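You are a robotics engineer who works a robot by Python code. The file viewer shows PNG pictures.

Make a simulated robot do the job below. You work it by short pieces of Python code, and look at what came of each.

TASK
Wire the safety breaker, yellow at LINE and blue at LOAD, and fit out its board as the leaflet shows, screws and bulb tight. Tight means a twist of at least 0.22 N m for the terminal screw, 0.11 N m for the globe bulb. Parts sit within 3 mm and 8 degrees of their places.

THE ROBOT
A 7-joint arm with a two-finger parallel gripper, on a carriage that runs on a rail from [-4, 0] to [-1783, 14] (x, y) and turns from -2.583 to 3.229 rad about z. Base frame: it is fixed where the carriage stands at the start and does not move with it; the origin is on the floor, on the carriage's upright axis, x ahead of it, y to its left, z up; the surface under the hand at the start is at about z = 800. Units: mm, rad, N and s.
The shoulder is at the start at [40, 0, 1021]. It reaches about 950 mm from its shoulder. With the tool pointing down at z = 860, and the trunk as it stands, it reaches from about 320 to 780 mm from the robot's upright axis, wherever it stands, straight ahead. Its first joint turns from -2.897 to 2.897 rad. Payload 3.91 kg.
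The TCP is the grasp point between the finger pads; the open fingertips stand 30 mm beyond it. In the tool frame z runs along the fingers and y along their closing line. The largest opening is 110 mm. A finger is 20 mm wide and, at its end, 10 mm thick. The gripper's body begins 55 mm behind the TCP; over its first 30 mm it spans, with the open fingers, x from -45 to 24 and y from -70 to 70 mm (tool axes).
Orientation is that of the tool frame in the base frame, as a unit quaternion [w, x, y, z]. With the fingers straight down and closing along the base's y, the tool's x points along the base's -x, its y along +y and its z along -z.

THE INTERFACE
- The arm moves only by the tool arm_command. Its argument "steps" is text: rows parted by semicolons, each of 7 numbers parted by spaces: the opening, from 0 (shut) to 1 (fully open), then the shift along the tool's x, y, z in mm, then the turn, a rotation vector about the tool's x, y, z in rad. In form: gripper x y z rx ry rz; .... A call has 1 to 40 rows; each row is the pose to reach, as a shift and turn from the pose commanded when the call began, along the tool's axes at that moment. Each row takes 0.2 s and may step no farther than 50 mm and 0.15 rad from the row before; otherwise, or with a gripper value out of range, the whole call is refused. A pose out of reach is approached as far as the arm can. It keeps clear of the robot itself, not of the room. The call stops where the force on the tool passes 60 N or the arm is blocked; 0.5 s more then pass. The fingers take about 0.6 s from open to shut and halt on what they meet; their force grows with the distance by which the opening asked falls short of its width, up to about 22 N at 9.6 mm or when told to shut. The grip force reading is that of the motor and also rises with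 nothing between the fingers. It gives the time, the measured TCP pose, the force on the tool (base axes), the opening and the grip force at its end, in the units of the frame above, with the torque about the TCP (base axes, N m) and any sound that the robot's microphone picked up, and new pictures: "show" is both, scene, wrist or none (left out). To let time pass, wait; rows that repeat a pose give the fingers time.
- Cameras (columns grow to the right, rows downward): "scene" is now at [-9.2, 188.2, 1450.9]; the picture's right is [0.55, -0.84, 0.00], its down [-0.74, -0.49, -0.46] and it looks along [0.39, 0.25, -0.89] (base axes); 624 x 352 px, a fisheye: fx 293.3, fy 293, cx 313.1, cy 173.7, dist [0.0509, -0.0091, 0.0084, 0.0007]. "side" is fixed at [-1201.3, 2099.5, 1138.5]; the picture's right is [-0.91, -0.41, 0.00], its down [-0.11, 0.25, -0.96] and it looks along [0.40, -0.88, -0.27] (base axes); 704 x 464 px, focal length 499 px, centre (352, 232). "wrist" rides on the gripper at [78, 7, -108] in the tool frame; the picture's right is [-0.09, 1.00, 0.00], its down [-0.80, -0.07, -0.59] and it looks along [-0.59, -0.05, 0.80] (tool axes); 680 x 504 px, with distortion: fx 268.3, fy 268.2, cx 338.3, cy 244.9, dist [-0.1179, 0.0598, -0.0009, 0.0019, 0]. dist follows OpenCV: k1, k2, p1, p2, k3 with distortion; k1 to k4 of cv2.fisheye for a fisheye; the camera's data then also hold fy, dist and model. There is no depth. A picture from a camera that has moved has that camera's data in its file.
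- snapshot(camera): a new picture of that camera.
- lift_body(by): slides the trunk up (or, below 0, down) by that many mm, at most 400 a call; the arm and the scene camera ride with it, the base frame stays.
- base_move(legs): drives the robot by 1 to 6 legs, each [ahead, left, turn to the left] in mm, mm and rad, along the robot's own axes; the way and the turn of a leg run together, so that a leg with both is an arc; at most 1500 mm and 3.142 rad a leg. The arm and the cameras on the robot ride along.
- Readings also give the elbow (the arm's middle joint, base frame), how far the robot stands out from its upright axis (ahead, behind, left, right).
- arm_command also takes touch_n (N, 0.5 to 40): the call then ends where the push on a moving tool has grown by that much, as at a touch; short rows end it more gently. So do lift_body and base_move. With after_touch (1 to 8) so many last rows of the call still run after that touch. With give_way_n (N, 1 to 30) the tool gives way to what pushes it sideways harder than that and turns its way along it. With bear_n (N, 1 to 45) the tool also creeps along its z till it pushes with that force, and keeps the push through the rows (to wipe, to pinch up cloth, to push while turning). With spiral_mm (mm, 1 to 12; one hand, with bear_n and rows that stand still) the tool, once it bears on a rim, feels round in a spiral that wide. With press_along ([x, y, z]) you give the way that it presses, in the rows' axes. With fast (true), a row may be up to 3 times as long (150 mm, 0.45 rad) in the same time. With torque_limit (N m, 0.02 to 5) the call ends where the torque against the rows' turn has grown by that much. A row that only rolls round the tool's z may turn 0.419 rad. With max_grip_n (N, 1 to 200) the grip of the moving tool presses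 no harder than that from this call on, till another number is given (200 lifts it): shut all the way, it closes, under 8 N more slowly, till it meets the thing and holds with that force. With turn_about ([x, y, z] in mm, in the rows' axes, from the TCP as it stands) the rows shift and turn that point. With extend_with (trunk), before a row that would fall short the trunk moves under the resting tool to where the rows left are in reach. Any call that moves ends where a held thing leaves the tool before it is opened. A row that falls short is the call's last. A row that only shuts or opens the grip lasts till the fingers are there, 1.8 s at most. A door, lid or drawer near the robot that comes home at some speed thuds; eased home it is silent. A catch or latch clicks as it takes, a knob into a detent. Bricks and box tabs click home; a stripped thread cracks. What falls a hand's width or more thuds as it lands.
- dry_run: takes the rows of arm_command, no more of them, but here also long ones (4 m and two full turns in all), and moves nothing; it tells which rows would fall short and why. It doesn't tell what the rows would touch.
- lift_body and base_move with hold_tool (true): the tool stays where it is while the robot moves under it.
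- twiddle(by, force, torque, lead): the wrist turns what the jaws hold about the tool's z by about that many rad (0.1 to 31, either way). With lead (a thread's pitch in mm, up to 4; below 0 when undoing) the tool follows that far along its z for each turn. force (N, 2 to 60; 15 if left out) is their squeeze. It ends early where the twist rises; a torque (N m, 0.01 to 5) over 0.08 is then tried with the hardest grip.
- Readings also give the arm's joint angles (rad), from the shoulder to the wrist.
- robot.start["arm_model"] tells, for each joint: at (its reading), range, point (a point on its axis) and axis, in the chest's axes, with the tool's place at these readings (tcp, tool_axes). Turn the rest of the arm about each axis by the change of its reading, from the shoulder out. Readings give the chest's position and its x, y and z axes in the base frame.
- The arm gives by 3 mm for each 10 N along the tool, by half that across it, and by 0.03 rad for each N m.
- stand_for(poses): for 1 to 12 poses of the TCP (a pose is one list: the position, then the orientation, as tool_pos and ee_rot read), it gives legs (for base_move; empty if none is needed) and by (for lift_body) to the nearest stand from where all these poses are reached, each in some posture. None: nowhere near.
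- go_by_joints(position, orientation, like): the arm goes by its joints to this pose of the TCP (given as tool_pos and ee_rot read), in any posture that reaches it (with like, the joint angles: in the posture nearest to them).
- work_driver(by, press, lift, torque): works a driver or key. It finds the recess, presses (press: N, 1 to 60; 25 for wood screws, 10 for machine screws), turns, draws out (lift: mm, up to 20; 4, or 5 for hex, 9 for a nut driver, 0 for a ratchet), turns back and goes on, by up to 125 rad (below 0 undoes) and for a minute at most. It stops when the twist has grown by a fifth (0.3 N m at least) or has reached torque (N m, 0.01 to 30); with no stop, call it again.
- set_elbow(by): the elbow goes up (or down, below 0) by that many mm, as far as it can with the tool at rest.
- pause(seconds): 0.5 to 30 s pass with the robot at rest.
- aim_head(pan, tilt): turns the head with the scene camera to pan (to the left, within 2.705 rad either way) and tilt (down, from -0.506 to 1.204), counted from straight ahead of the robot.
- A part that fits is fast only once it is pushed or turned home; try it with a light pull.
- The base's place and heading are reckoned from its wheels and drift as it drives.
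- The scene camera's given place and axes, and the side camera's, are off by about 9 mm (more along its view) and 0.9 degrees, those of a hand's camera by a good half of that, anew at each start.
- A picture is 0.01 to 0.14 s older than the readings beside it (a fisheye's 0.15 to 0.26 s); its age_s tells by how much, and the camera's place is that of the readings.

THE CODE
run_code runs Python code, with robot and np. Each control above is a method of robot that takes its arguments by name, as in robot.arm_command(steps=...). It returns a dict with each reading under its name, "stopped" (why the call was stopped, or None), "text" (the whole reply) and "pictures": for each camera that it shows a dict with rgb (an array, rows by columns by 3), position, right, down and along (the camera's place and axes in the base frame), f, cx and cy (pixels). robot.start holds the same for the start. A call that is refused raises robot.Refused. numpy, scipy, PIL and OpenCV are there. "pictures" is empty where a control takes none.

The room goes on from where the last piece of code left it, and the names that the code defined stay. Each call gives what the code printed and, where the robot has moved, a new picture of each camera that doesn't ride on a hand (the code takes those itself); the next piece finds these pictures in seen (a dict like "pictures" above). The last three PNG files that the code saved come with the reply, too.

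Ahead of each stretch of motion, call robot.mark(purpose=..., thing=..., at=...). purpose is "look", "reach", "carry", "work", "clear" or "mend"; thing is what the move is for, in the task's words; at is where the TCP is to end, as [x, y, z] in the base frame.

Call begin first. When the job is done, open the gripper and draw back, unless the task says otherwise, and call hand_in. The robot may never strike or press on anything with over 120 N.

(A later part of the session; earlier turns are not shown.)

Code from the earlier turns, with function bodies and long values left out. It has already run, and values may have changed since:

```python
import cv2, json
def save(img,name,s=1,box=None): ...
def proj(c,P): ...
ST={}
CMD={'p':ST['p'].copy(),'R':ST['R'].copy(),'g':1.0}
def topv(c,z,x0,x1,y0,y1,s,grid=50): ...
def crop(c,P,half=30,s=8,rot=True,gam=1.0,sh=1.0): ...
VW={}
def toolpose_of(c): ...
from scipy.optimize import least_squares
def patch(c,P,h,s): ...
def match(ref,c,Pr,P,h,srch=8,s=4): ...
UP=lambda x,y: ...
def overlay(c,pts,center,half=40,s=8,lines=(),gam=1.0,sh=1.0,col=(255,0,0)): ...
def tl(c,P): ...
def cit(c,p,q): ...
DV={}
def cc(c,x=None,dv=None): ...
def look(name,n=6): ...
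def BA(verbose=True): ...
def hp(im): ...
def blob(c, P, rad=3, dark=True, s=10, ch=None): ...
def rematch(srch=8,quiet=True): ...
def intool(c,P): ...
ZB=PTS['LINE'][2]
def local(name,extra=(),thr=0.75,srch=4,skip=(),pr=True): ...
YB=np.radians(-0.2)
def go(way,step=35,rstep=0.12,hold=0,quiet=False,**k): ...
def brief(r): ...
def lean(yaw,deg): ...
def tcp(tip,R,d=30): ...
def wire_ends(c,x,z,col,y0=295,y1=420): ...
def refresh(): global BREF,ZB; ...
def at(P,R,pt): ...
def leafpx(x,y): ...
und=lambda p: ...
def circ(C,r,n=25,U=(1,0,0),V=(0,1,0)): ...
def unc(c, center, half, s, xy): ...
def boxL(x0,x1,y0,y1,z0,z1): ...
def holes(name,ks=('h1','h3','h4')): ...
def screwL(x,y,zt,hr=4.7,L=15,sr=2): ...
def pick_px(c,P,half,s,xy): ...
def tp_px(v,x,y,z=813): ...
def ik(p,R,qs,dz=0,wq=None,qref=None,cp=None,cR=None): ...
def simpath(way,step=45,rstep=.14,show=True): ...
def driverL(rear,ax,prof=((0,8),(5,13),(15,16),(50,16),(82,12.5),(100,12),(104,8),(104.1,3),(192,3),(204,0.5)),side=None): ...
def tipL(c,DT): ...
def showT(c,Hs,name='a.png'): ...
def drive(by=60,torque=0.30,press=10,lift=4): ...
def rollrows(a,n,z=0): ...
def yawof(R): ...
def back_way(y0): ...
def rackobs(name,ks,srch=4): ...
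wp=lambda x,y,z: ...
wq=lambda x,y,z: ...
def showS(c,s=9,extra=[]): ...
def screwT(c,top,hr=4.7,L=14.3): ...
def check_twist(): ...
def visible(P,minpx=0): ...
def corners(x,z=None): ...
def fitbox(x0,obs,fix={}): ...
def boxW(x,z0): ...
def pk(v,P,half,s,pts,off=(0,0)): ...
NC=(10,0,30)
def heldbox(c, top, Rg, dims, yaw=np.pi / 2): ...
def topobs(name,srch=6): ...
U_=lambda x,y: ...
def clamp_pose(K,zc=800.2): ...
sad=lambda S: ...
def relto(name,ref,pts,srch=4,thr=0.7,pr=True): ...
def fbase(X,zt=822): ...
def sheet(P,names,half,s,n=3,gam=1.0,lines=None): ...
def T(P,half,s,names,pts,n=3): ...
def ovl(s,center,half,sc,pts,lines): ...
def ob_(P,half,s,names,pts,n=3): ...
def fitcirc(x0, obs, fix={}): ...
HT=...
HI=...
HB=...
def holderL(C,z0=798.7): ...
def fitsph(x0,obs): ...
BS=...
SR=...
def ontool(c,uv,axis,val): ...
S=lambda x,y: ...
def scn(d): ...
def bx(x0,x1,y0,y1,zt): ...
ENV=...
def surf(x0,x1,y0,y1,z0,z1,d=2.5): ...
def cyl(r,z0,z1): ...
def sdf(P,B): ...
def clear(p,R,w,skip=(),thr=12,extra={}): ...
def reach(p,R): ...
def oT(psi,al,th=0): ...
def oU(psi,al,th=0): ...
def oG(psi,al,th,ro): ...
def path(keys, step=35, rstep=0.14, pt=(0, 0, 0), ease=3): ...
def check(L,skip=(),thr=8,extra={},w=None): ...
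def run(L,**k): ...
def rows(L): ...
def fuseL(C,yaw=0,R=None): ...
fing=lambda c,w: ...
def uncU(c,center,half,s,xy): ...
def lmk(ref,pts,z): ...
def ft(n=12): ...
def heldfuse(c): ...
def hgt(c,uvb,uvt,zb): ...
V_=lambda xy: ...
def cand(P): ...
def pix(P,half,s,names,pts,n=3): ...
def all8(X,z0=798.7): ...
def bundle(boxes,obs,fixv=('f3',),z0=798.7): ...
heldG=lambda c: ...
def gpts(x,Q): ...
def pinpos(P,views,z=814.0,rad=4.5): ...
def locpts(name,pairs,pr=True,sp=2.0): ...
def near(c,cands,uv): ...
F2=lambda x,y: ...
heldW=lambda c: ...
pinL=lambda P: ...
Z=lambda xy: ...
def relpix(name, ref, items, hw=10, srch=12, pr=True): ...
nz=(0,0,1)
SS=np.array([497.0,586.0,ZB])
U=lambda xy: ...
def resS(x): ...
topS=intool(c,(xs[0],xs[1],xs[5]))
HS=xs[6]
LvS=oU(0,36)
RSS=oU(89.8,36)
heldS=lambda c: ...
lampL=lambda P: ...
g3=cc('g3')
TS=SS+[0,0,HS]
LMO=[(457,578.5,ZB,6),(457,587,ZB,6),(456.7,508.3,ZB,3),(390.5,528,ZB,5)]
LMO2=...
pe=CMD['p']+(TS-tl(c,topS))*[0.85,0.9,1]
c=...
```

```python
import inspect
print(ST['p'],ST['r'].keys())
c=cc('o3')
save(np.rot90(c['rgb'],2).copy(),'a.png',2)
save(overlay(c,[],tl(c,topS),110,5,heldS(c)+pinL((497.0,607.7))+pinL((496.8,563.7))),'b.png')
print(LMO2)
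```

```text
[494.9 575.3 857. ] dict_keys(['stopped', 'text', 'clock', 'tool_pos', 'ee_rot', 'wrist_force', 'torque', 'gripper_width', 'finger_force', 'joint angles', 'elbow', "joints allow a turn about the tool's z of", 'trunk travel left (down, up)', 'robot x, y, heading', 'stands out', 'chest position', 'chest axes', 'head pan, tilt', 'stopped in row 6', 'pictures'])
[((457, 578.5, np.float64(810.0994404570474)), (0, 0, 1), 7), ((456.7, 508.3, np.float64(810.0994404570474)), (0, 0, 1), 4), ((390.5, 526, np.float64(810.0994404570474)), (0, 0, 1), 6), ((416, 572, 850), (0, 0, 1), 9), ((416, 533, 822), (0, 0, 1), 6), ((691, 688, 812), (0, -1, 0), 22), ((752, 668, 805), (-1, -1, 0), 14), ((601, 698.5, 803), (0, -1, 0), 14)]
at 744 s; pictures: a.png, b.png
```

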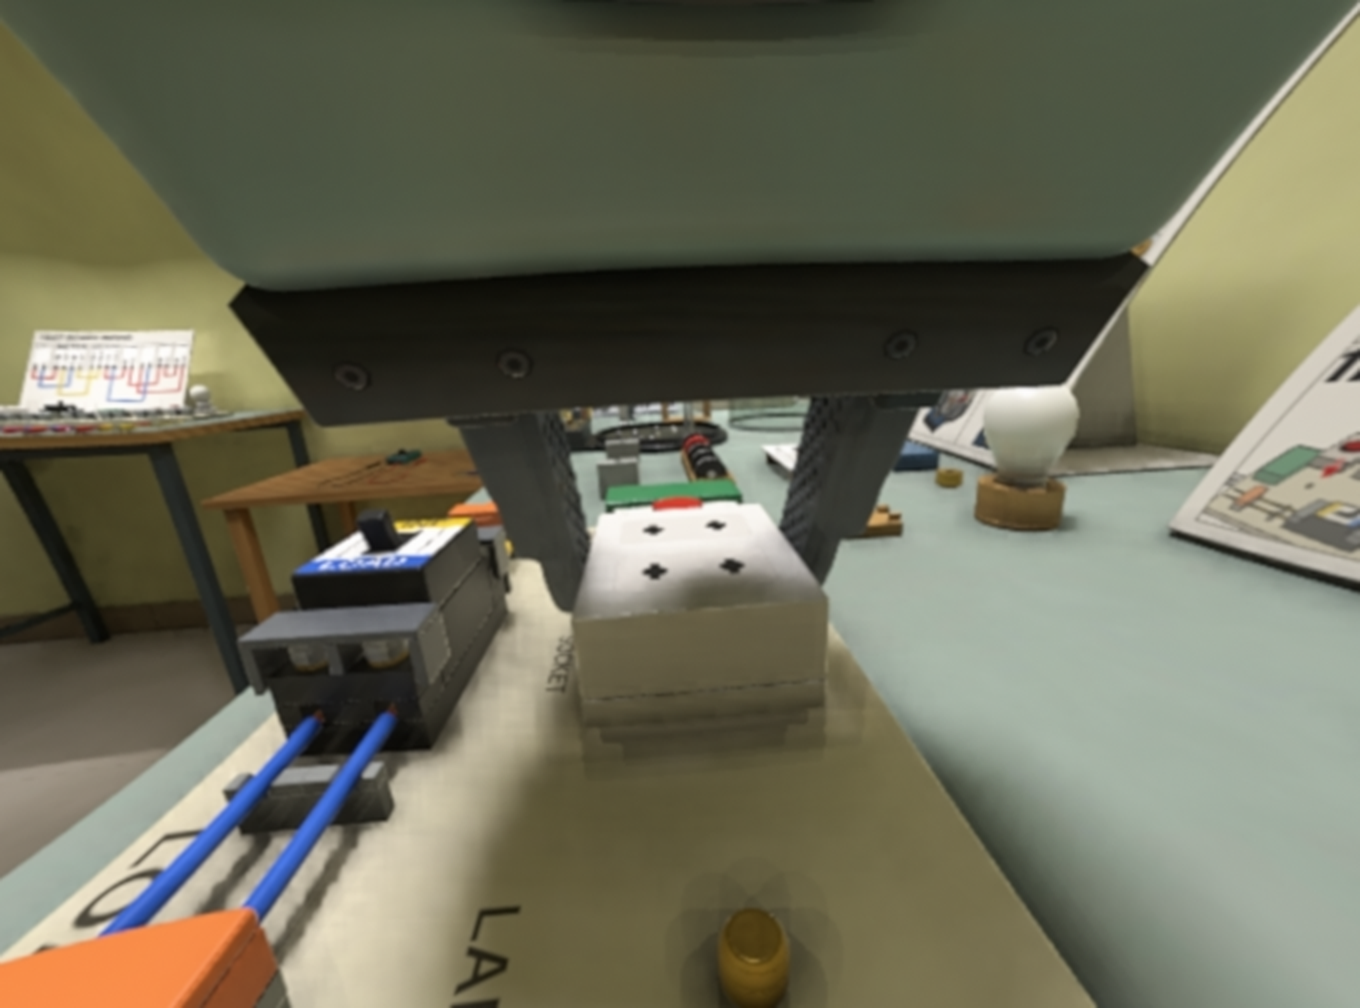

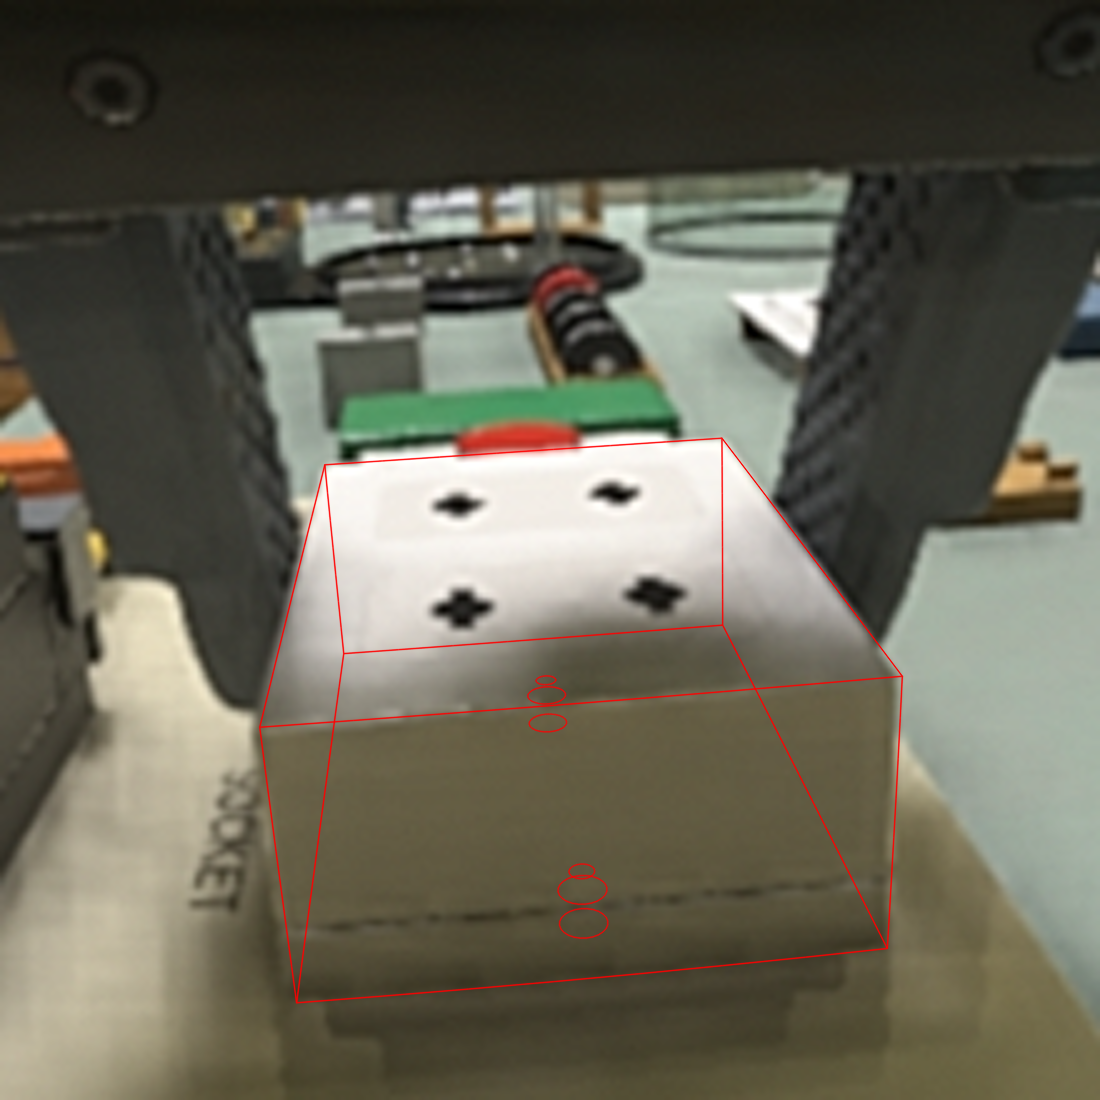

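```python
print(ST['r']['text'])
for k in ['o1','o2','o3']:
    c=cc(k); print(k,c['tp'],tl(c,topS),c['tR']@LvS if np.ndim(LvS) else LvS, DV.get(k))
```

```text
clock: 744.1
tool_pos: [494.9, 575.3, 857.0]
ee_rot: [0.22, -0.67, 0.675, 0.217]
wrist_force: [0.7, -0.2, 0.2]
torque: [0.04, -0.04, 0.0]
gripper_width: 54.0
finger_force: 21.7
joint angles: [0.429, 0.962, 0.545, 1.311, 0.08, 0.524, -0.963]
elbow: [317.1, 184.0, 1189.0]
joints allow a turn about the tool's z of: [4.538, -2.618]
trunk travel left (down, up): [-441.0, 149.0]
robot x, y, heading: [-3.5, 0.2, 0.859]
stands out: [803.0, 1386.0, 1590.0, 233.0]
chest position: [0.2, -0.1, 995.9]
chest axes: [[0.6567, 0.7541, 0.0], [-0.7541, 0.6567, 0.0], [0.0, 0.0, 1.0]]
head pan, tilt: [0.548, 0.721]
stopped in row 6: the force on the tool changed by as much as was asked; the commanded pose now lies on the row's line, as far along as the tool got
o1 [496.896 573.328 869.863] [497.288 584.47  856.388] [[-0.    -1.    -0.005]
 [ 0.307  0.005 -0.952]
 [ 0.952 -0.002  0.307]] [ 0.003 -0.001  0.002  0.523 -1.782 -0.627]
o2 [497.461 574.121 859.61 ] [497.867 585.224 846.104] [[-0.002 -1.    -0.005]
 [ 0.31   0.004 -0.951]
 [ 0.951 -0.003  0.31 ]] [-0.    -0.001  0.004  1.63  -1.508 -0.282]
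o3 [496.026 574.027 857.071] [496.426 585.167 843.595] [[-0.002 -1.    -0.005]
 [ 0.307  0.004 -0.952]
 [ 0.952 -0.003  0.307]] [-0.    -0.002  0.002 -0.337 -1.516 -0.822]
at 744 s; pictures: none, as the robot has not moved
```

```python
robot.mark(purpose='mend',thing='socket',at=[495.9,576.3,853.8])
p=CMD['p']+[0.5,0.9,0.0]
r=run([(p,CMD['R'],0)])
dn=CMD['R'].T@np.array([0,0,-1.])
r=run([(CMD['p'].copy(),CMD['R'],0)]*3,bear_n=12,spiral_mm=3,press_along=[float(x) for x in dn])
c=look('o4'); c=relpix('o4','o3',LMO2); print(tl(c,topS),TS)
save(overlay(c,[],tl(c,topS),110,5,heldS(c)),'b.png')
```

```text
t 744.4 p [495.0, 575.5, 857.1] F [-2.8, -5.6, 3.1] T [-0.06, 0.08, 0.03] w 54.0 ff 21.6 q [ 0.43  0.96  0.54  1.31  0.08  0.53 -0.96] chz 996.0
  err [-0.939 -0.945  0.1  ] [-0.002 -0.001 -0.003]
t 754.3 p [497.0, 575.4, 854.3] F [-1.3, -2.9, 1.4] T [-0.03, 0.02, 0.02] w 54.0 ff 22.1 q [ 0.44  0.97  0.56  1.32  0.08  0.51 -0.98] chz 995.9
  > mean force: [0.22, -1.12, 7.14]
  > the tool went since the first touch: [0.1, -0.5, -3.3]
  > stopped in row 3: it sank and bears again, or is held from two sides; the commanded pose is now the measured one
  err [0. 0. 0.] [0. 0. 0.]
o4 dv [ 0.001 -0.001  0.003 -0.01  -1.824 -1.79 ] [0.2, 0.2, 0.1, 0.1, 0.2, 0.2, 0.2, 0.2] tp-cmd [-0.727 -1.68  -0.637]
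[496.7   585.011 840.314] [496.9   585.7   838.093]
at 754 s; pictures: scene, side, b.png
```

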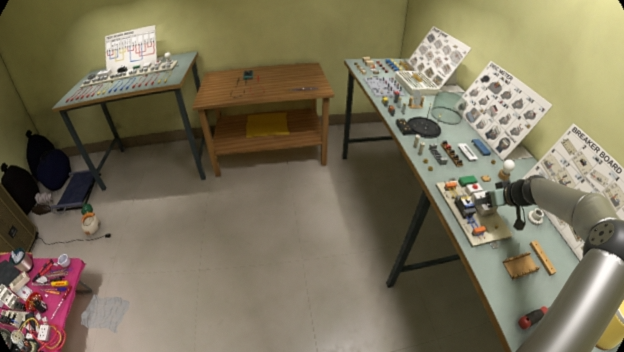

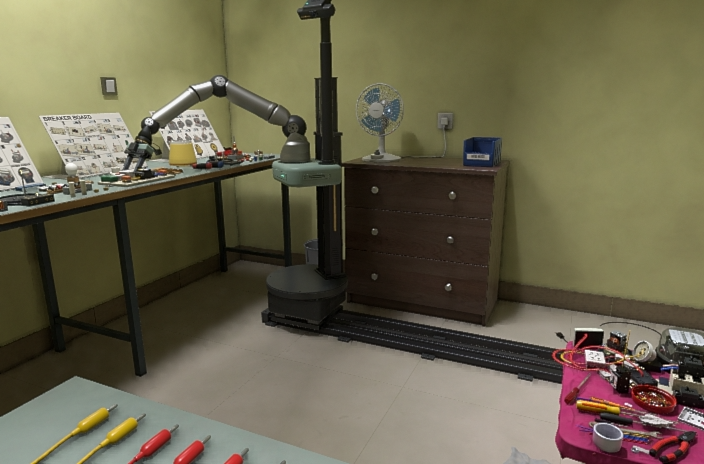

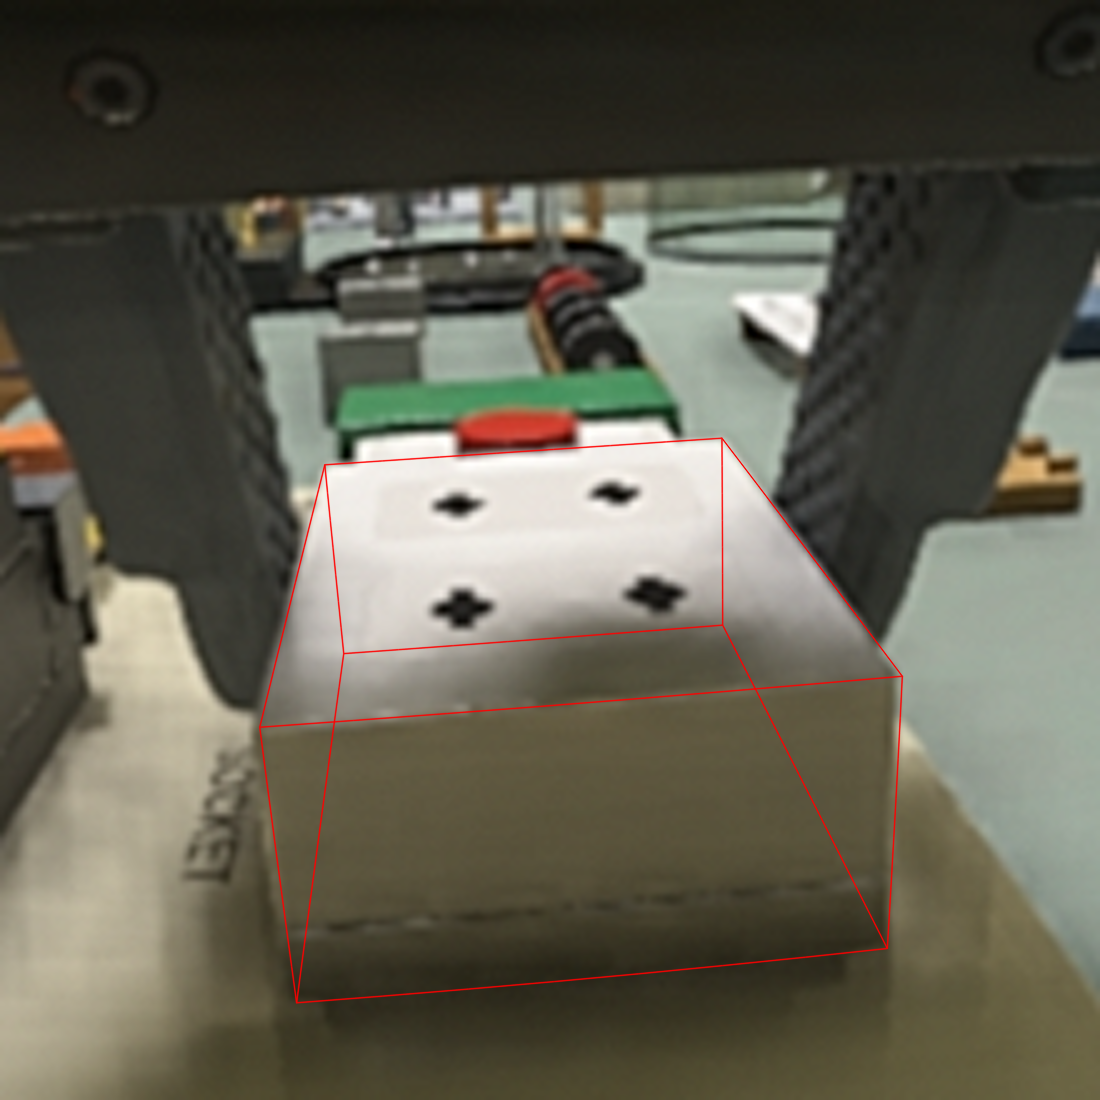

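```python
robot.mark(purpose='work',thing='socket',at=[496.5,574.8,851.5])
p0=CMD['p']+[-0.3,-0.6,0]
r=run([(p0+[0,0,-z],CMD['R'],0) for z in (2,4,6,7.5,9,10)]+[(p0+[0,0,-10],CMD['R'],0)],touch_n=20)
c=look('o5'); c=relpix('o5','o3',LMO2); print(tl(c,topS),TS)
save(overlay(c,[],tl(c,topS),110,5,heldS(c)),'b.png')
```

```text
t 755.8 p [496.3, 576.4, 851.5] F [-1.6, -0.9, 17.3] T [0.01, 0.27, -0.04] w 54.0 ff 22.1 q [ 0.44  0.98  0.56  1.32  0.08  0.5  -0.98] chz 995.9
  > heard: snap
  err [-0.4  1.6  7.2] [ 0.004  0.002 -0.001]
o5 dv [ 0.002 -0.001  0.004  0.488 -1.455 -0.14 ] [0.0, 0.1, 0.1, 0.2, 0.4, 0.2, 0.2, 0.5] tp-cmd [-0.238 -0.948  6.909]
[496.891 585.251 837.952] [496.9   585.7   838.093]
at 756 s; pictures: scene, side, b.png
```

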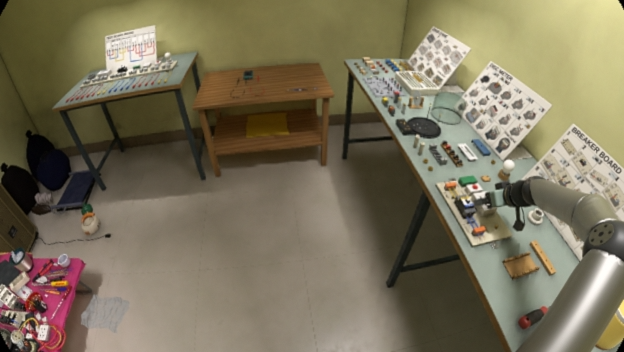

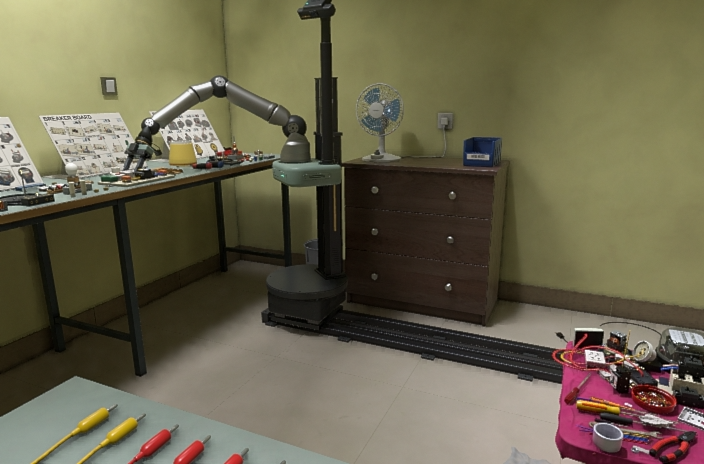

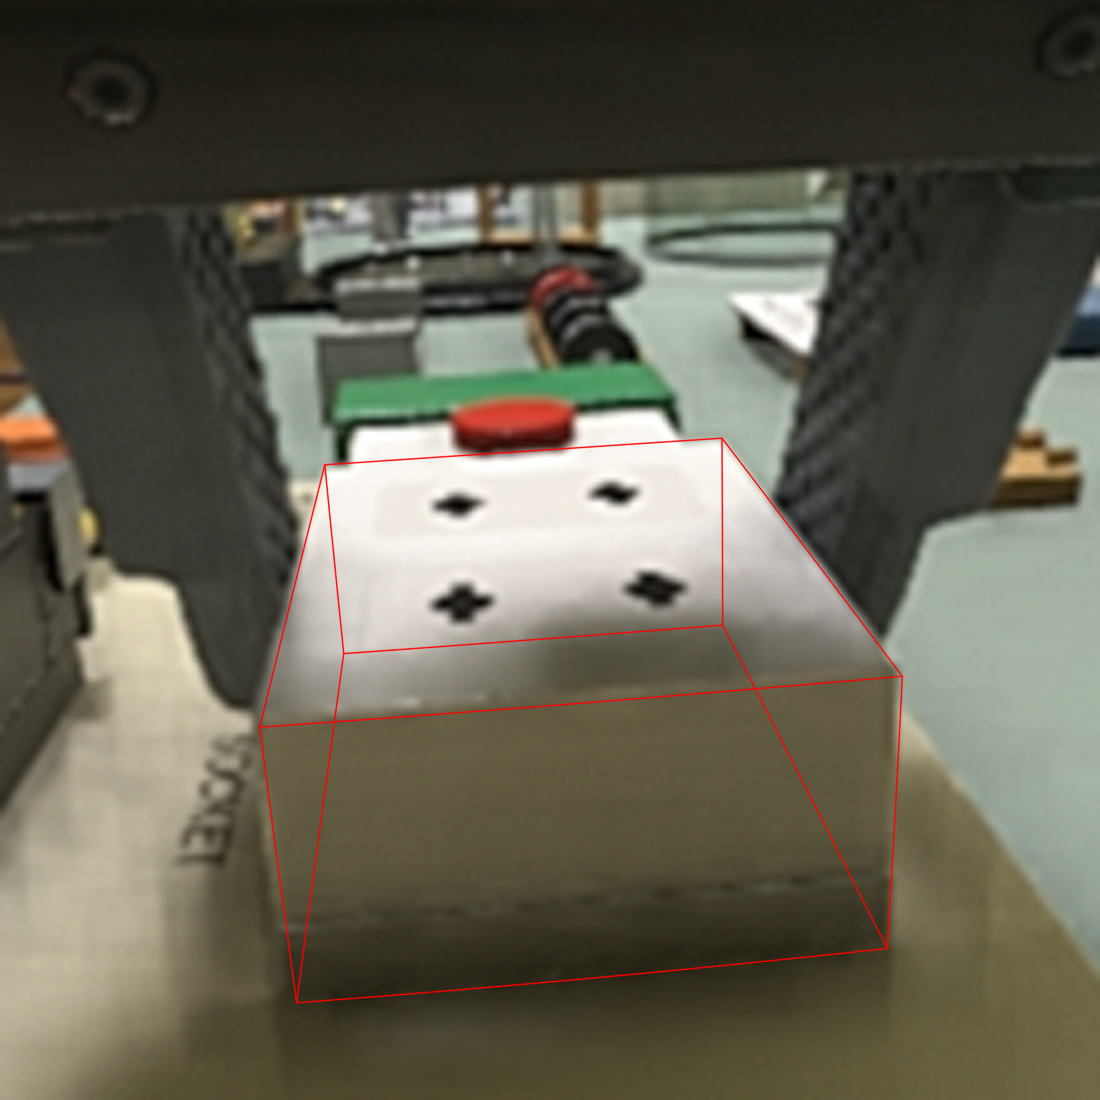

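```python
print(list(VW.keys())); print(HT,HI,HB,BS,SR)
ims=[overlay(cc(k),[],(685.4,497.1,820),60,5,holderL((685.4,497.1))) for k in ['f1','d1','j1']]
ims2=[crop(cc(k),(685.4,497.1,820),60,5) for k in ['f1','d1','j1']]
save(np.vstack([np.hstack(ims),np.hstack(ims2)]),'a.png')
ims=[crop(cc(k),(690.9,709.2,840),50,6) for k in ['h2','j1','l1','o5']]
save(np.vstack([np.hstack(ims[:2]),np.hstack(ims[2:])]),'b.png')
import os; print([f for f in os.listdir('.') if f.endswith('png')])
print(ENV.keys())
```

```text
['w1', 'w2', 'w3', 'A', 'B', 'B2', 'B3', 'C', 'C2', 'C3', 'D', 'E', 'F', 'F2', 'G', 'G2', 'G3', 'G4', 'G5', 'H', 'I', 'I2', 'I3', 'J', 'J2', 'K', 'K2', 'K3', 'K4', 'L', 'L2', 'M', 'M2', 'M3', 'M4', 'N', 'N2', 'P', 'P2', 'P3', 'P4', 'P5', 'P6', 'Q', 'Q2', 'Q3', 'Q4', 'R', 'R2', 'S', 'S2', 'T', 'U', 'U2', 'U3', 'V', 'V2', 'V3', 'V4', 'W', 'W2', 'W3', 'W4', 'W5', 'W6', 'W7', 'X', 'X2', 'X3', 'Y', 'Y2', 'Y3', 'Y4', 'Z', 'Z2', 'a1', 'a2', 'a3', 'a4', 'a5', 'b1', 'b2', 'b3', 'c1', 'd0', 'd1', 'd2', 'd3', 'd4', 'd5', 'e1', 'e2', 'e3', 'e4', 'e5', 'e6', 'e7', 'e8', 'f1', 'f2', 'f3', 'f4', 'f5', 'f6', 'f7', 'g1', 'g2', 'g3', 'g4', 'g5', 'g6', 'g7', 'h1', 'h2', 'h3', 'h4', 'h5', 'h6', 'h7', 'h8', 'i1', 'i2', 'i3', 'i4', 'i5', 'i6', 'i7', 'i8', 'i9', 'j1', 'j2', 'k1', 'k2', 'k3', 'k4', 'k5', 'k6', 'k7', 'k8', 'k9', 'k10', 'k11', 'k12', 'k13', 'k14', 'l1', 'l2', 'm1', 'm2', 'm3', 'm4', 'n1', 'n2', 'o1', 'o2', 'o3', 'o4', 'o5']
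[685.785 497.004 832.15   18.12 ] [684.973 496.712 832.194  13.159] [685.15  497.377 810.468  27.664] [690.942 709.243 855.947  22.132] [690.636 708.809 820.464  21.312]
['w2.png', 'sd.png', 'leaf.png', 'a.png', 'top.png', 'c.png', 's.png', 'w.png', 't2.png', 'w3.png', 't1.png', 'b.png']
dict_keys(['bench', 'board', 'breaker', 'lever', 'covB', 'covL', 'wires', 'clB', 'clL', 'p3', 'p4', 'p5', 'green', 'hbase', 'htube', 'stand', 'bulb', 'cradle', 'posts', 'tray', 'other', 'leaflet', 'leaf2', 'block', 'switch', 'button'])
at 756 s; pictures: a.png, b.png
```

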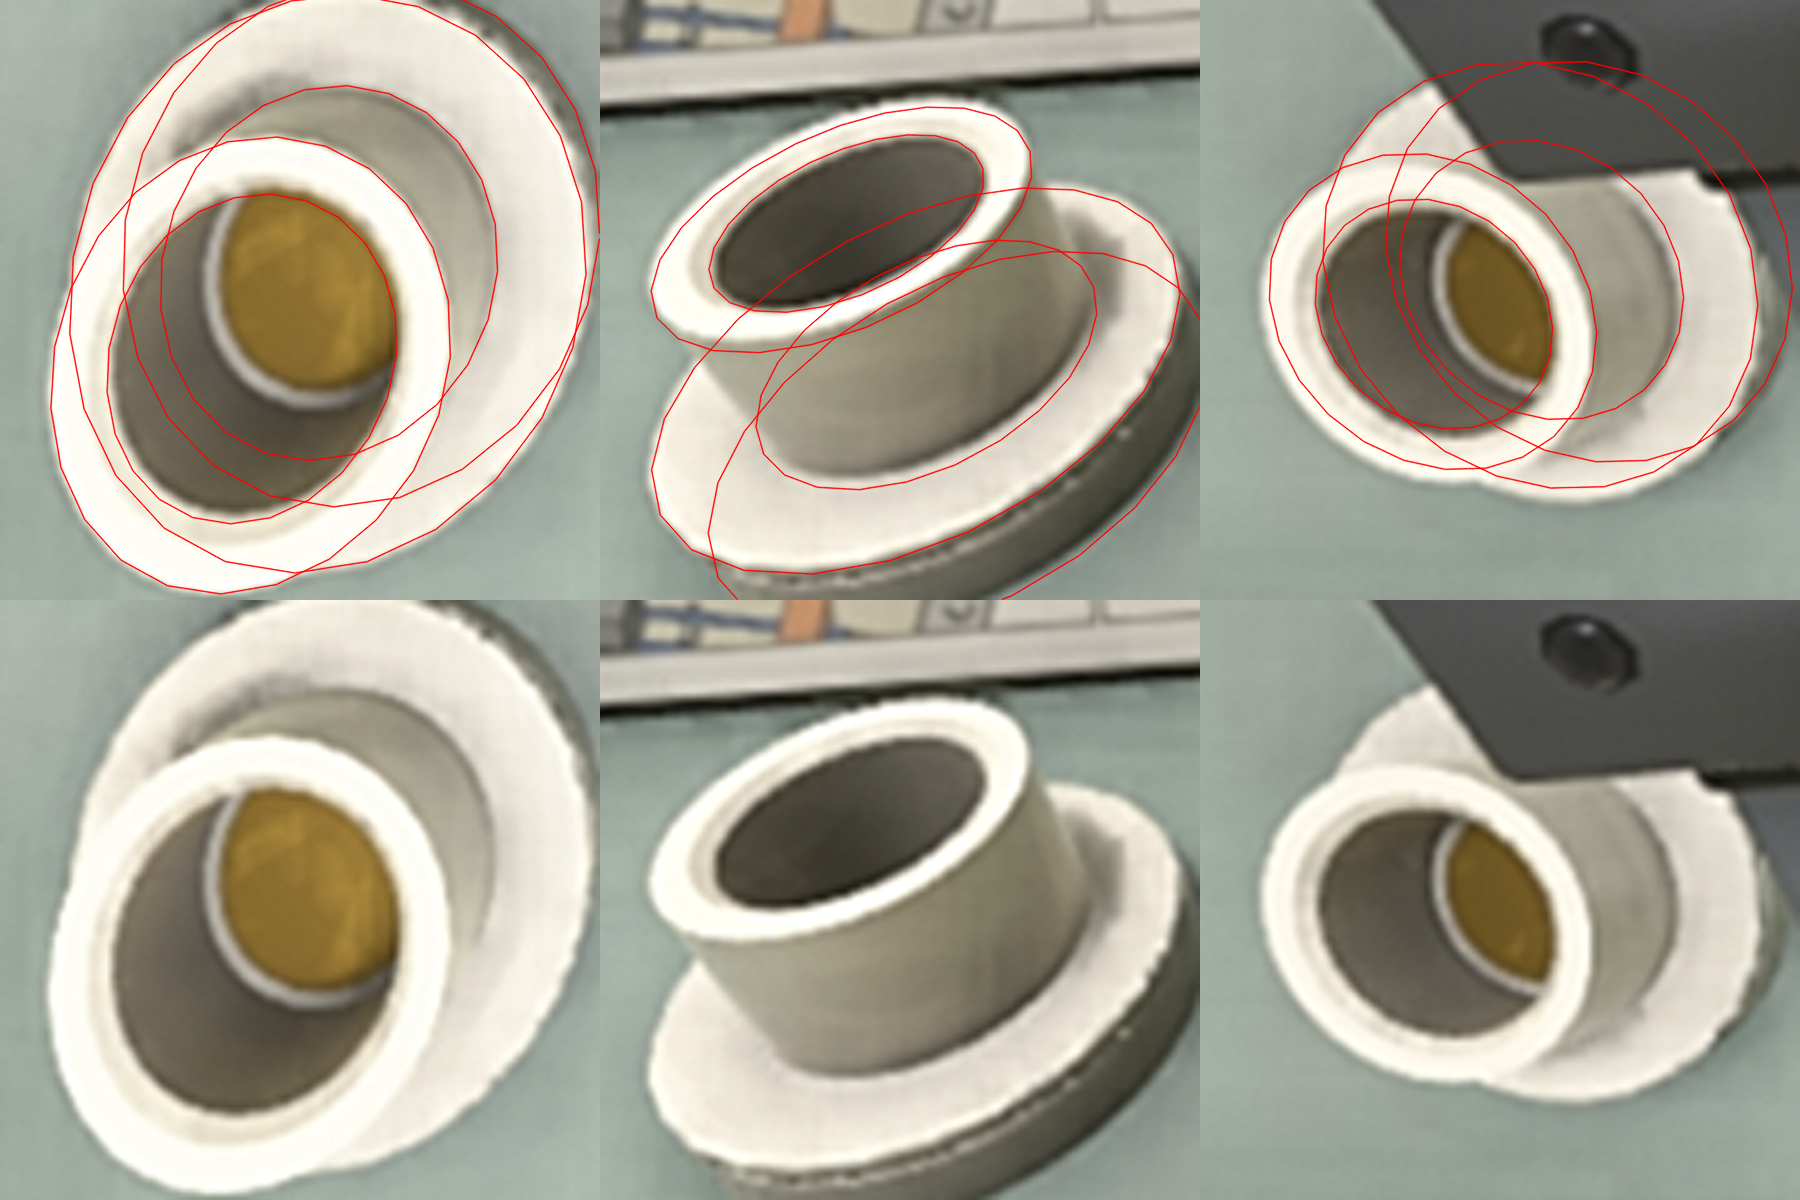

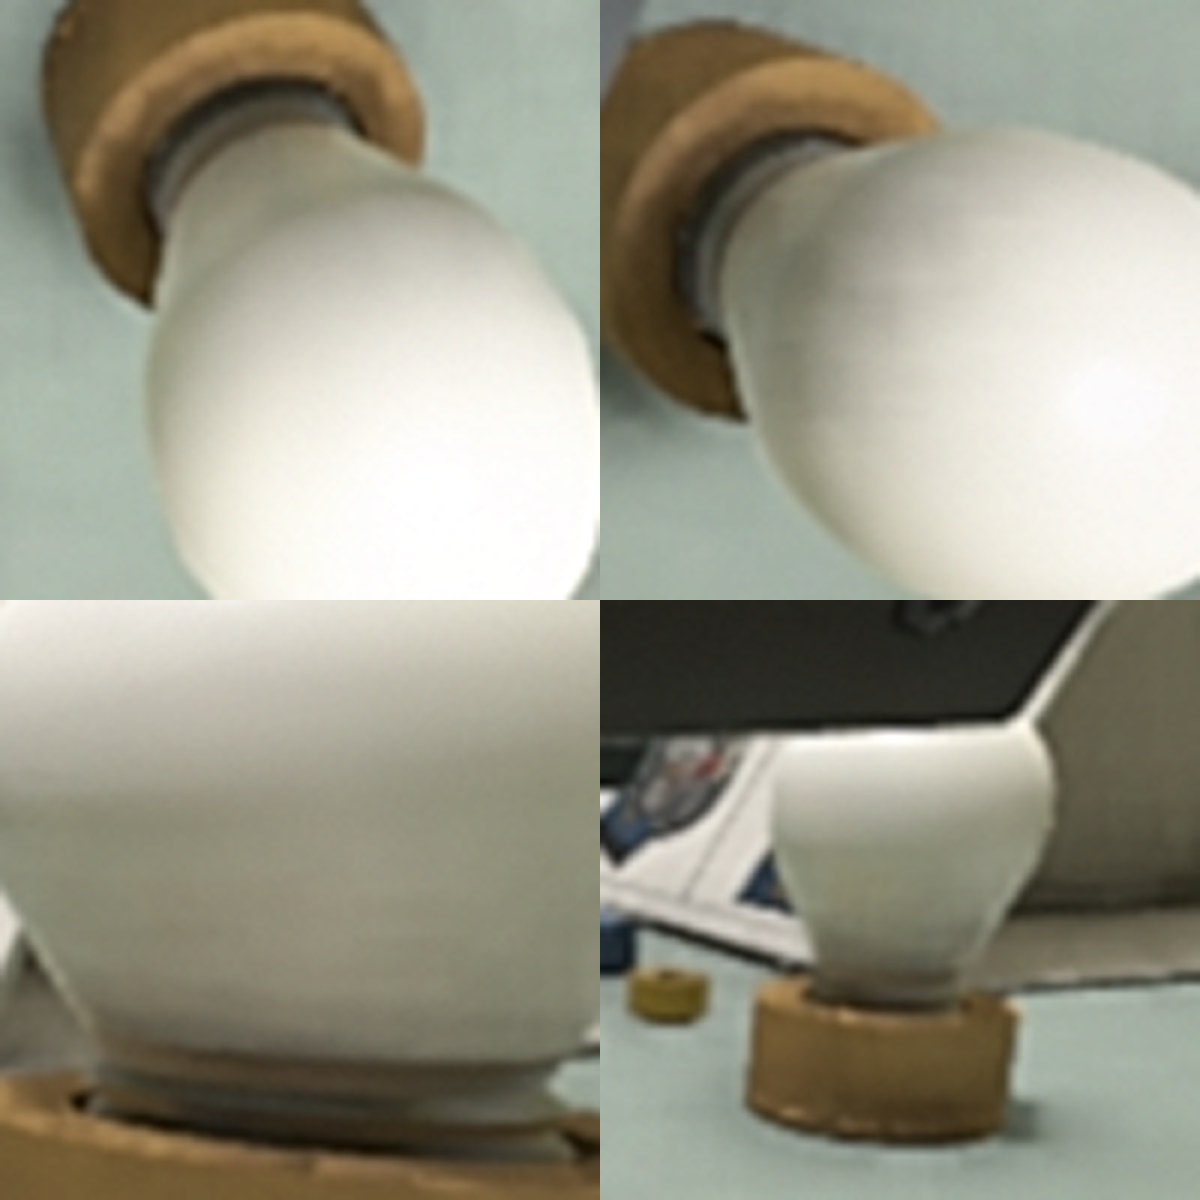

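```python
print({k:v for k,v in ENV.items() if k in('p3','p5','switch','hbase','htube','stand','bulb','clB','clL','wires','leaflet','other')})
ENV['socket']=[496.9,585.5,np.pi/2,74.3,54.3,838.0]
for k in('p3','p4'): ENV.pop(k,None)
HC=np.array([685.4,497.1,824.]); PH=(0.7,0,22.6); RH=oU(37,24)
pg=at(HC,RH,PH); print(pg,reach(pg,RH),pg+RH@np.array(NC))
p1=np.array([496.5,574.9,851.0])
ph=pg+[-6,-4.5,32]
keys=[[*p1,89.8,36,0,0,66/110],[*(p1+[0,-6,30]),89.8,36,0,0,66/110],[540,555,905,72,32,0,0,62/110],[620,510,900,48,26,0,0,54/110],[*ph,37,24,0,0,52/110]]
LH=path(keys,step=32,rstep=0.13)
check(LH,skip=[('f+','socket'),('f-','socket')],thr=12)
```

```text
{'wires': array([416.5, 586. ,   0. ,  23. , 252. , 823.5]), 'clB': array([416. , 490. ,   0. ,  39. ,  14. , 831.5]), 'clL': array([416.5, 681. ,   0. ,  39. ,  14. , 831.5]), 'p3': array([498. , 608. ,   0. ,   6. ,   6. , 817.5]), 'p5': array([498., 498.,   0.,  12.,  12., 821.]), 'hbase': array([685.25, 497.25,   0.  ,  55.5 ,  55.5 , 810.5 ]), 'htube': array([685.25, 497.  ,   0.  ,  36.5 ,  36.  , 832.2 ]), 'stand': array([690.75, 708.75,   0.  ,  42.5 ,  42.5 , 820.5 ]), 'bulb': array([691., 709.,   0.,  44.,  44., 878.]), 'other': array([560. , 897.5,   0. , 400. , 205. , 812. ]), 'leaflet': array([775., 460.,   0.,  50., 430., 860.]), 'switch': array([497.15 , 651.5  ,  -0.003,  52.   ,  32.   , 831.   ])}
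[678.569 491.953 844.931] (715.6, 1032) [681.019 493.798 813.457]
0 [496. 573. 865.] (631.4, 1031) [ 0.4  1.   0.5  1.3  0.1  0.5 -1. ] 0.0 []
1 [502. 566. 890.] (628.3, 1057) [ 0.4  0.9  0.5  1.3  0.1  0.6 -0.9] 0.0 []
2 [518. 562. 900.] (631.3, 1070) [ 0.4  0.9  0.4  1.3  0.1  0.6 -0.8] 0.0 []
3 [534. 557. 905.] (636.6, 1078) [ 0.3  0.9  0.4  1.3  0.1  0.6 -0.7] 0.0 []
4 [553. 549. 905.] (643.4, 1081) [ 0.3  0.9  0.3  1.2  0.1  0.6 -0.5] 0.0 []
5 [574. 537. 904.] (651.4, 1083) [ 0.3  0.9  0.2  1.2  0.1  0.6 -0.4] 0.0 []
6 [596. 523. 902.] (661.6, 1084) [ 0.2  0.9  0.1  1.1  0.1  0.7 -0.3] 0.0 []
7 [621. 510. 900.] (674.9, 1084) [ 0.2  0.9  0.1  1.   0.   0.7 -0.2] 0.0 []
8 [646. 498. 893.] (690.7, 1079) [ 0.2  1.   0.   0.9  0.   0.8 -0.1] 0.0 []
9 [662. 491. 885.] (701.1, 1072) [ 0.2  1.1 -0.   0.8  0.   0.8 -0.1] 0.0 []
10 [670. 488. 879.] (706.4, 1066) [ 0.2  1.1 -0.   0.8  0.   0.8 -0.1] 0.0 []
11 [673. 487. 877.] (708.1, 1064) [ 0.2  1.1 -0.   0.8  0.   0.9 -0.1] 0.0 []
every row is in reach
at 756 s; pictures: scene, side
```

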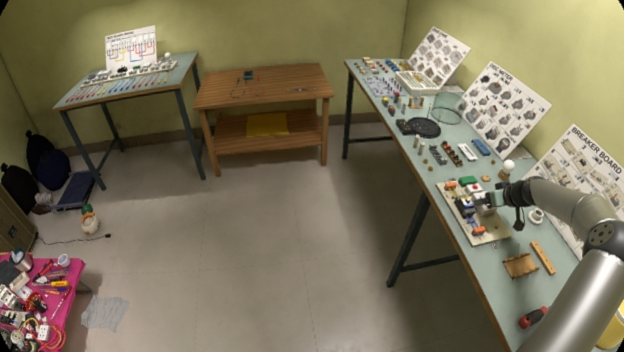

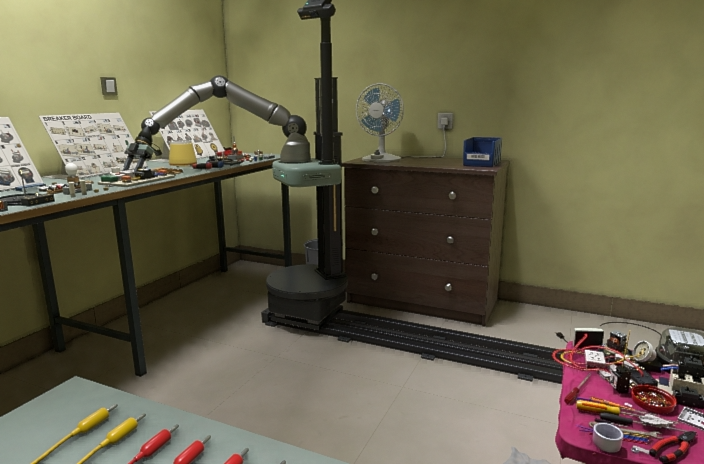

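```python
robot.mark(purpose='clear',thing='socket',at=[496.5,569,881])
r=run([(p1,CMD['R'],0),(p1,CMD['R'],66/110)])
if r['gripper_width']>60:
    robot.mark(purpose='reach',thing='lamp holder',at=[float(x) for x in pg])
    r=run(LH)
    c=look('p1')
    save(np.rot90(c['rgb'],2).copy(),'a.png',2)
    save(overlay(c,[],HC,80,6,holderL(HC)),'b.png')
```

```text
t 756.8 p [495.7, 576.5, 850.3] F [0.1, 1.1, 0.0] T [0.01, 0.0, 0.01] w 66.1 ff 0.1 q [ 0.44  0.97  0.55  1.32  0.08  0.5  -0.98] chz 995.2
  err [-0.8  1.6 -0.7] [-0.002 -0.001 -0.002]
t 759.7 p [670.1, 489.6, 877.0] F [-0.1, -0.5, -0.5] T [0.03, -0.01, 0.0] w 52.5 ff 0.0 q [ 0.22  1.09 -0.04  0.79  0.06  0.85 -0.06] chz 995.3
  err [-2.469  2.147  0.069] [-0.003  0.001  0.003]
at 760 s; pictures: scene, side, a.png, b.png
```

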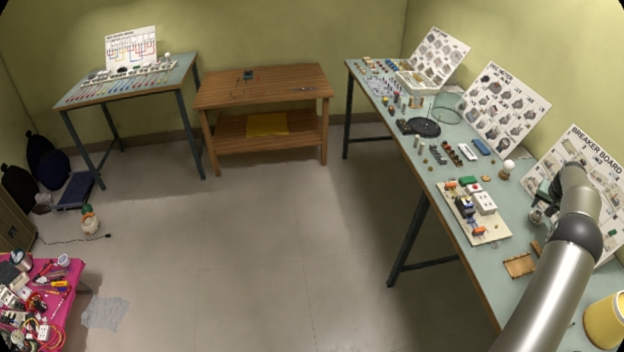

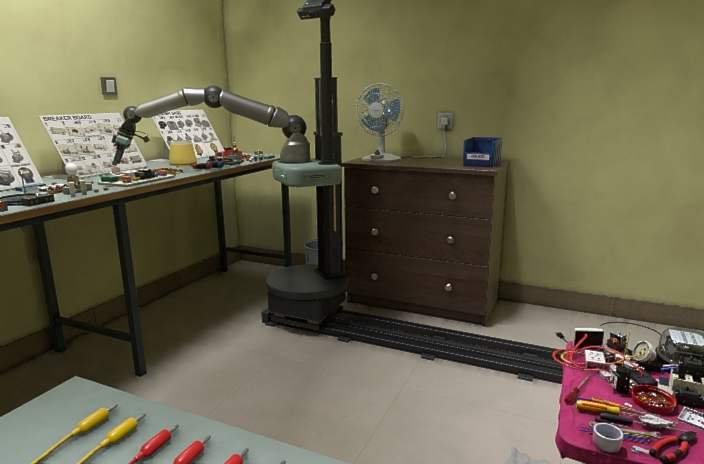

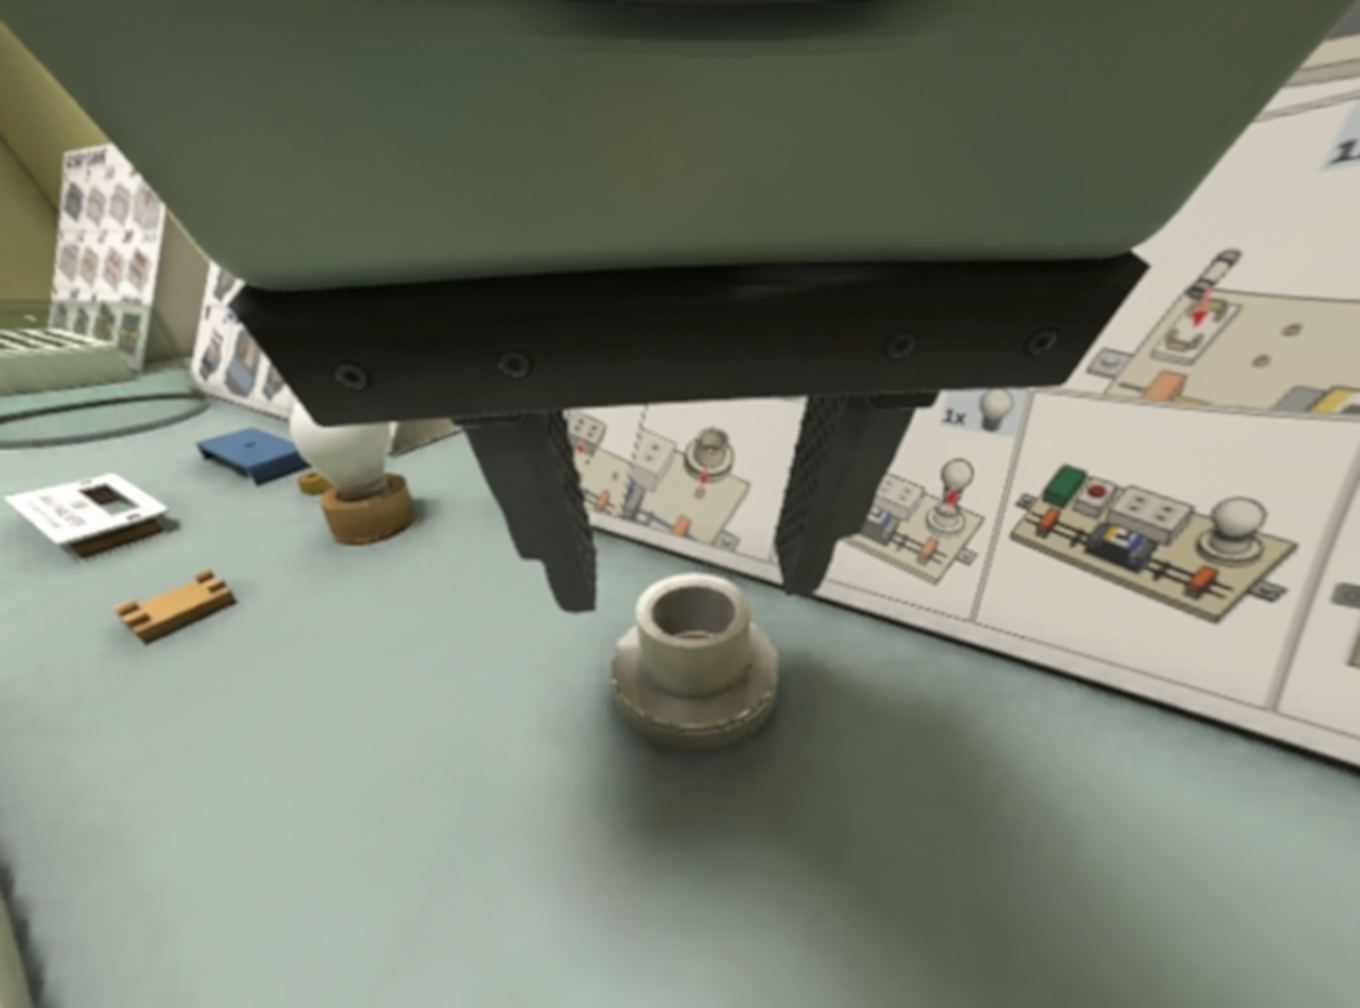

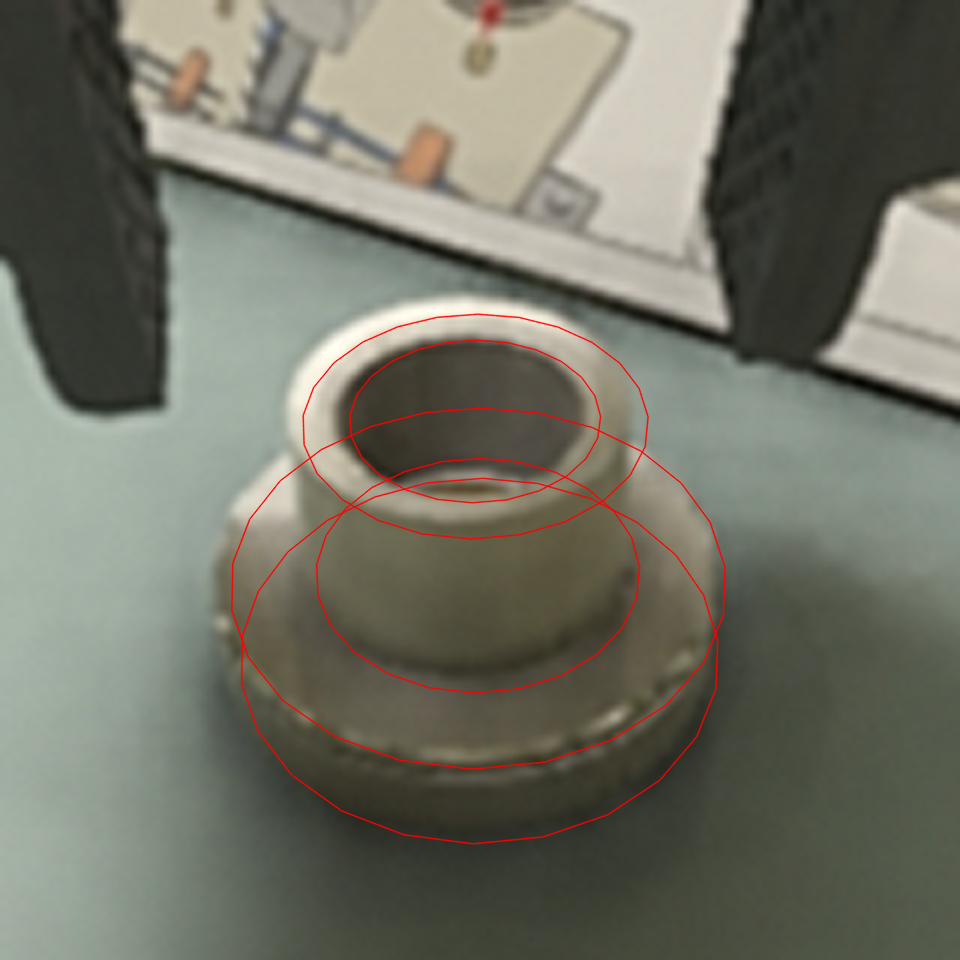

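```python
from scipy.ndimage import map_coordinates
def edgefit(views,model,x0,prior,srch=(5,3,2),pr=True,minG=4):
    # model(x,c)-> list of (Nx3 polyline, polarity or 0); fits x to image edges
    x=np.array(x0,float)
    for S_ in srch:
        obs=[]
        for c in views:
            g=cv2.GaussianBlur(c['rgb'].astype(np.float32),(0,0),0.6); ob=[]
            for P,pol in model(x,c):
                uv=proj(c,P); t=np.gradient(uv,axis=0); t/=np.linalg.norm(t,axis=1)[:,None]; n=np.c_[t[:,1],-t[:,0]]
                s=np.arange(-S_-.5,S_+.51,.25); Q=uv[:,None]+s[None,:,None]*n[:,None]
                I=np.stack([map_coordinates(g[...,k],[Q[...,1],Q[...,0]],order=3,mode='nearest') for k in range(3)],-1)
                G=(I[:,4:]-I[:,:-4]); G=np.linalg.norm(G,axis=2)/np.sqrt(3) if pol==0 else pol*G.mean(2); ss=s[2:-2]
                k=np.argmax(G*np.exp(-.5*(ss/(1.2*S_))**2),1); ok=(k>0)&(k<len(ss)-1)&(G[np.arange(len(k)),k]>minG)
                e=[]
                for i in range(len(k)):
                    if ok[i]:
                        lo,hi=max(0,k[i]-3),min(len(ss),k[i]+4); w=np.clip(G[i,lo:hi]-.6*G[i,k[i]],0,None); e.append((w@ss[lo:hi])/w.sum())
                    else: e.append(0)
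                ob.append((uv+np.array(e)[:,None]*n,n,ok))
            obs.append(ob)
        def res(x_):
            o=[(x_-x0)/np.array(prior)]
            for c,ob in zip(views,obs):
                for (P,pol),(q,n,ok) in zip(model(x_,c),ob): o.append((((proj(c,P)-q)*n).sum(1)/0.5)[ok])
            return np.concatenate(o)
        s=least_squares(res,x,loss='cauchy',x_scale=np.minimum(prior,1)); x=s.x
    if pr: print('fit',x.round(2),'med',np.median(np.abs(s.fun[len(x):])).round(2)*.5,'n',len(s.fun)-len(x))
    return x,[np.vstack([q[ok] for q,n,ok in ob]) for ob in obs]
def arc(C,r,a0,a1,n=25,Rm=np.eye(3)):
    a=np.radians(np.linspace(a0,a1,n)); return np.array(C)+np.c_[r*np.cos(a),r*np.sin(a),0*a]@Rm.T
def showpts(c,center,half,s,lines,uv):
    im=np.rot90(overlay(c,[],center,half,s,lines),2).copy(); u,v=np.round(proj(c,center)).astype(int)
    for q in (uv-[u-half,v-half]+.5)*s-.5: cv2.circle(im,(int(round(q[0])),int(round(q[1]))),2,(0,255,0),-1)
    return np.rot90(im,2).copy()
def mh(x,c,b=37):
    C=np.array([x[0],x[1],0]); z=x[2]
    return [(arc(C+[0,0,z+33.4],x[3],b-80,b+80),0),(arc(C+[0,0,z+33.4],x[3],b+120,b+240),0),(arc(C+[0,0,z+33.4],x[5],b-60,b+60),0),(arc(C+[0,0,z],x[4],b+110,b+250),0),(arc(C+[0,0,z+11.8],x[4],b+55,b+90,10),0),(arc(C+[0,0,z+11.8],x[4],b-90,b-55,10),0)]
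c=cc('p1')
x,uv=edgefit([c],mh,[685.4,499.3,800.5,18.1,27.7,13.2],[5,5,5,.1,.1,.5])
save(showpts(c,HC,80,6,[m[0] for m in mh(x,c)],uv[0]),'b.png')
print(c['tp'],CMD['p'])
```

```text
fit [687.19 500.12 798.53  18.36  27.66  11.49] med 0.1 n 97
[671.036 490.158 877.51 ] [672.569 487.453 876.931]
at 760 s; pictures: b.png
```

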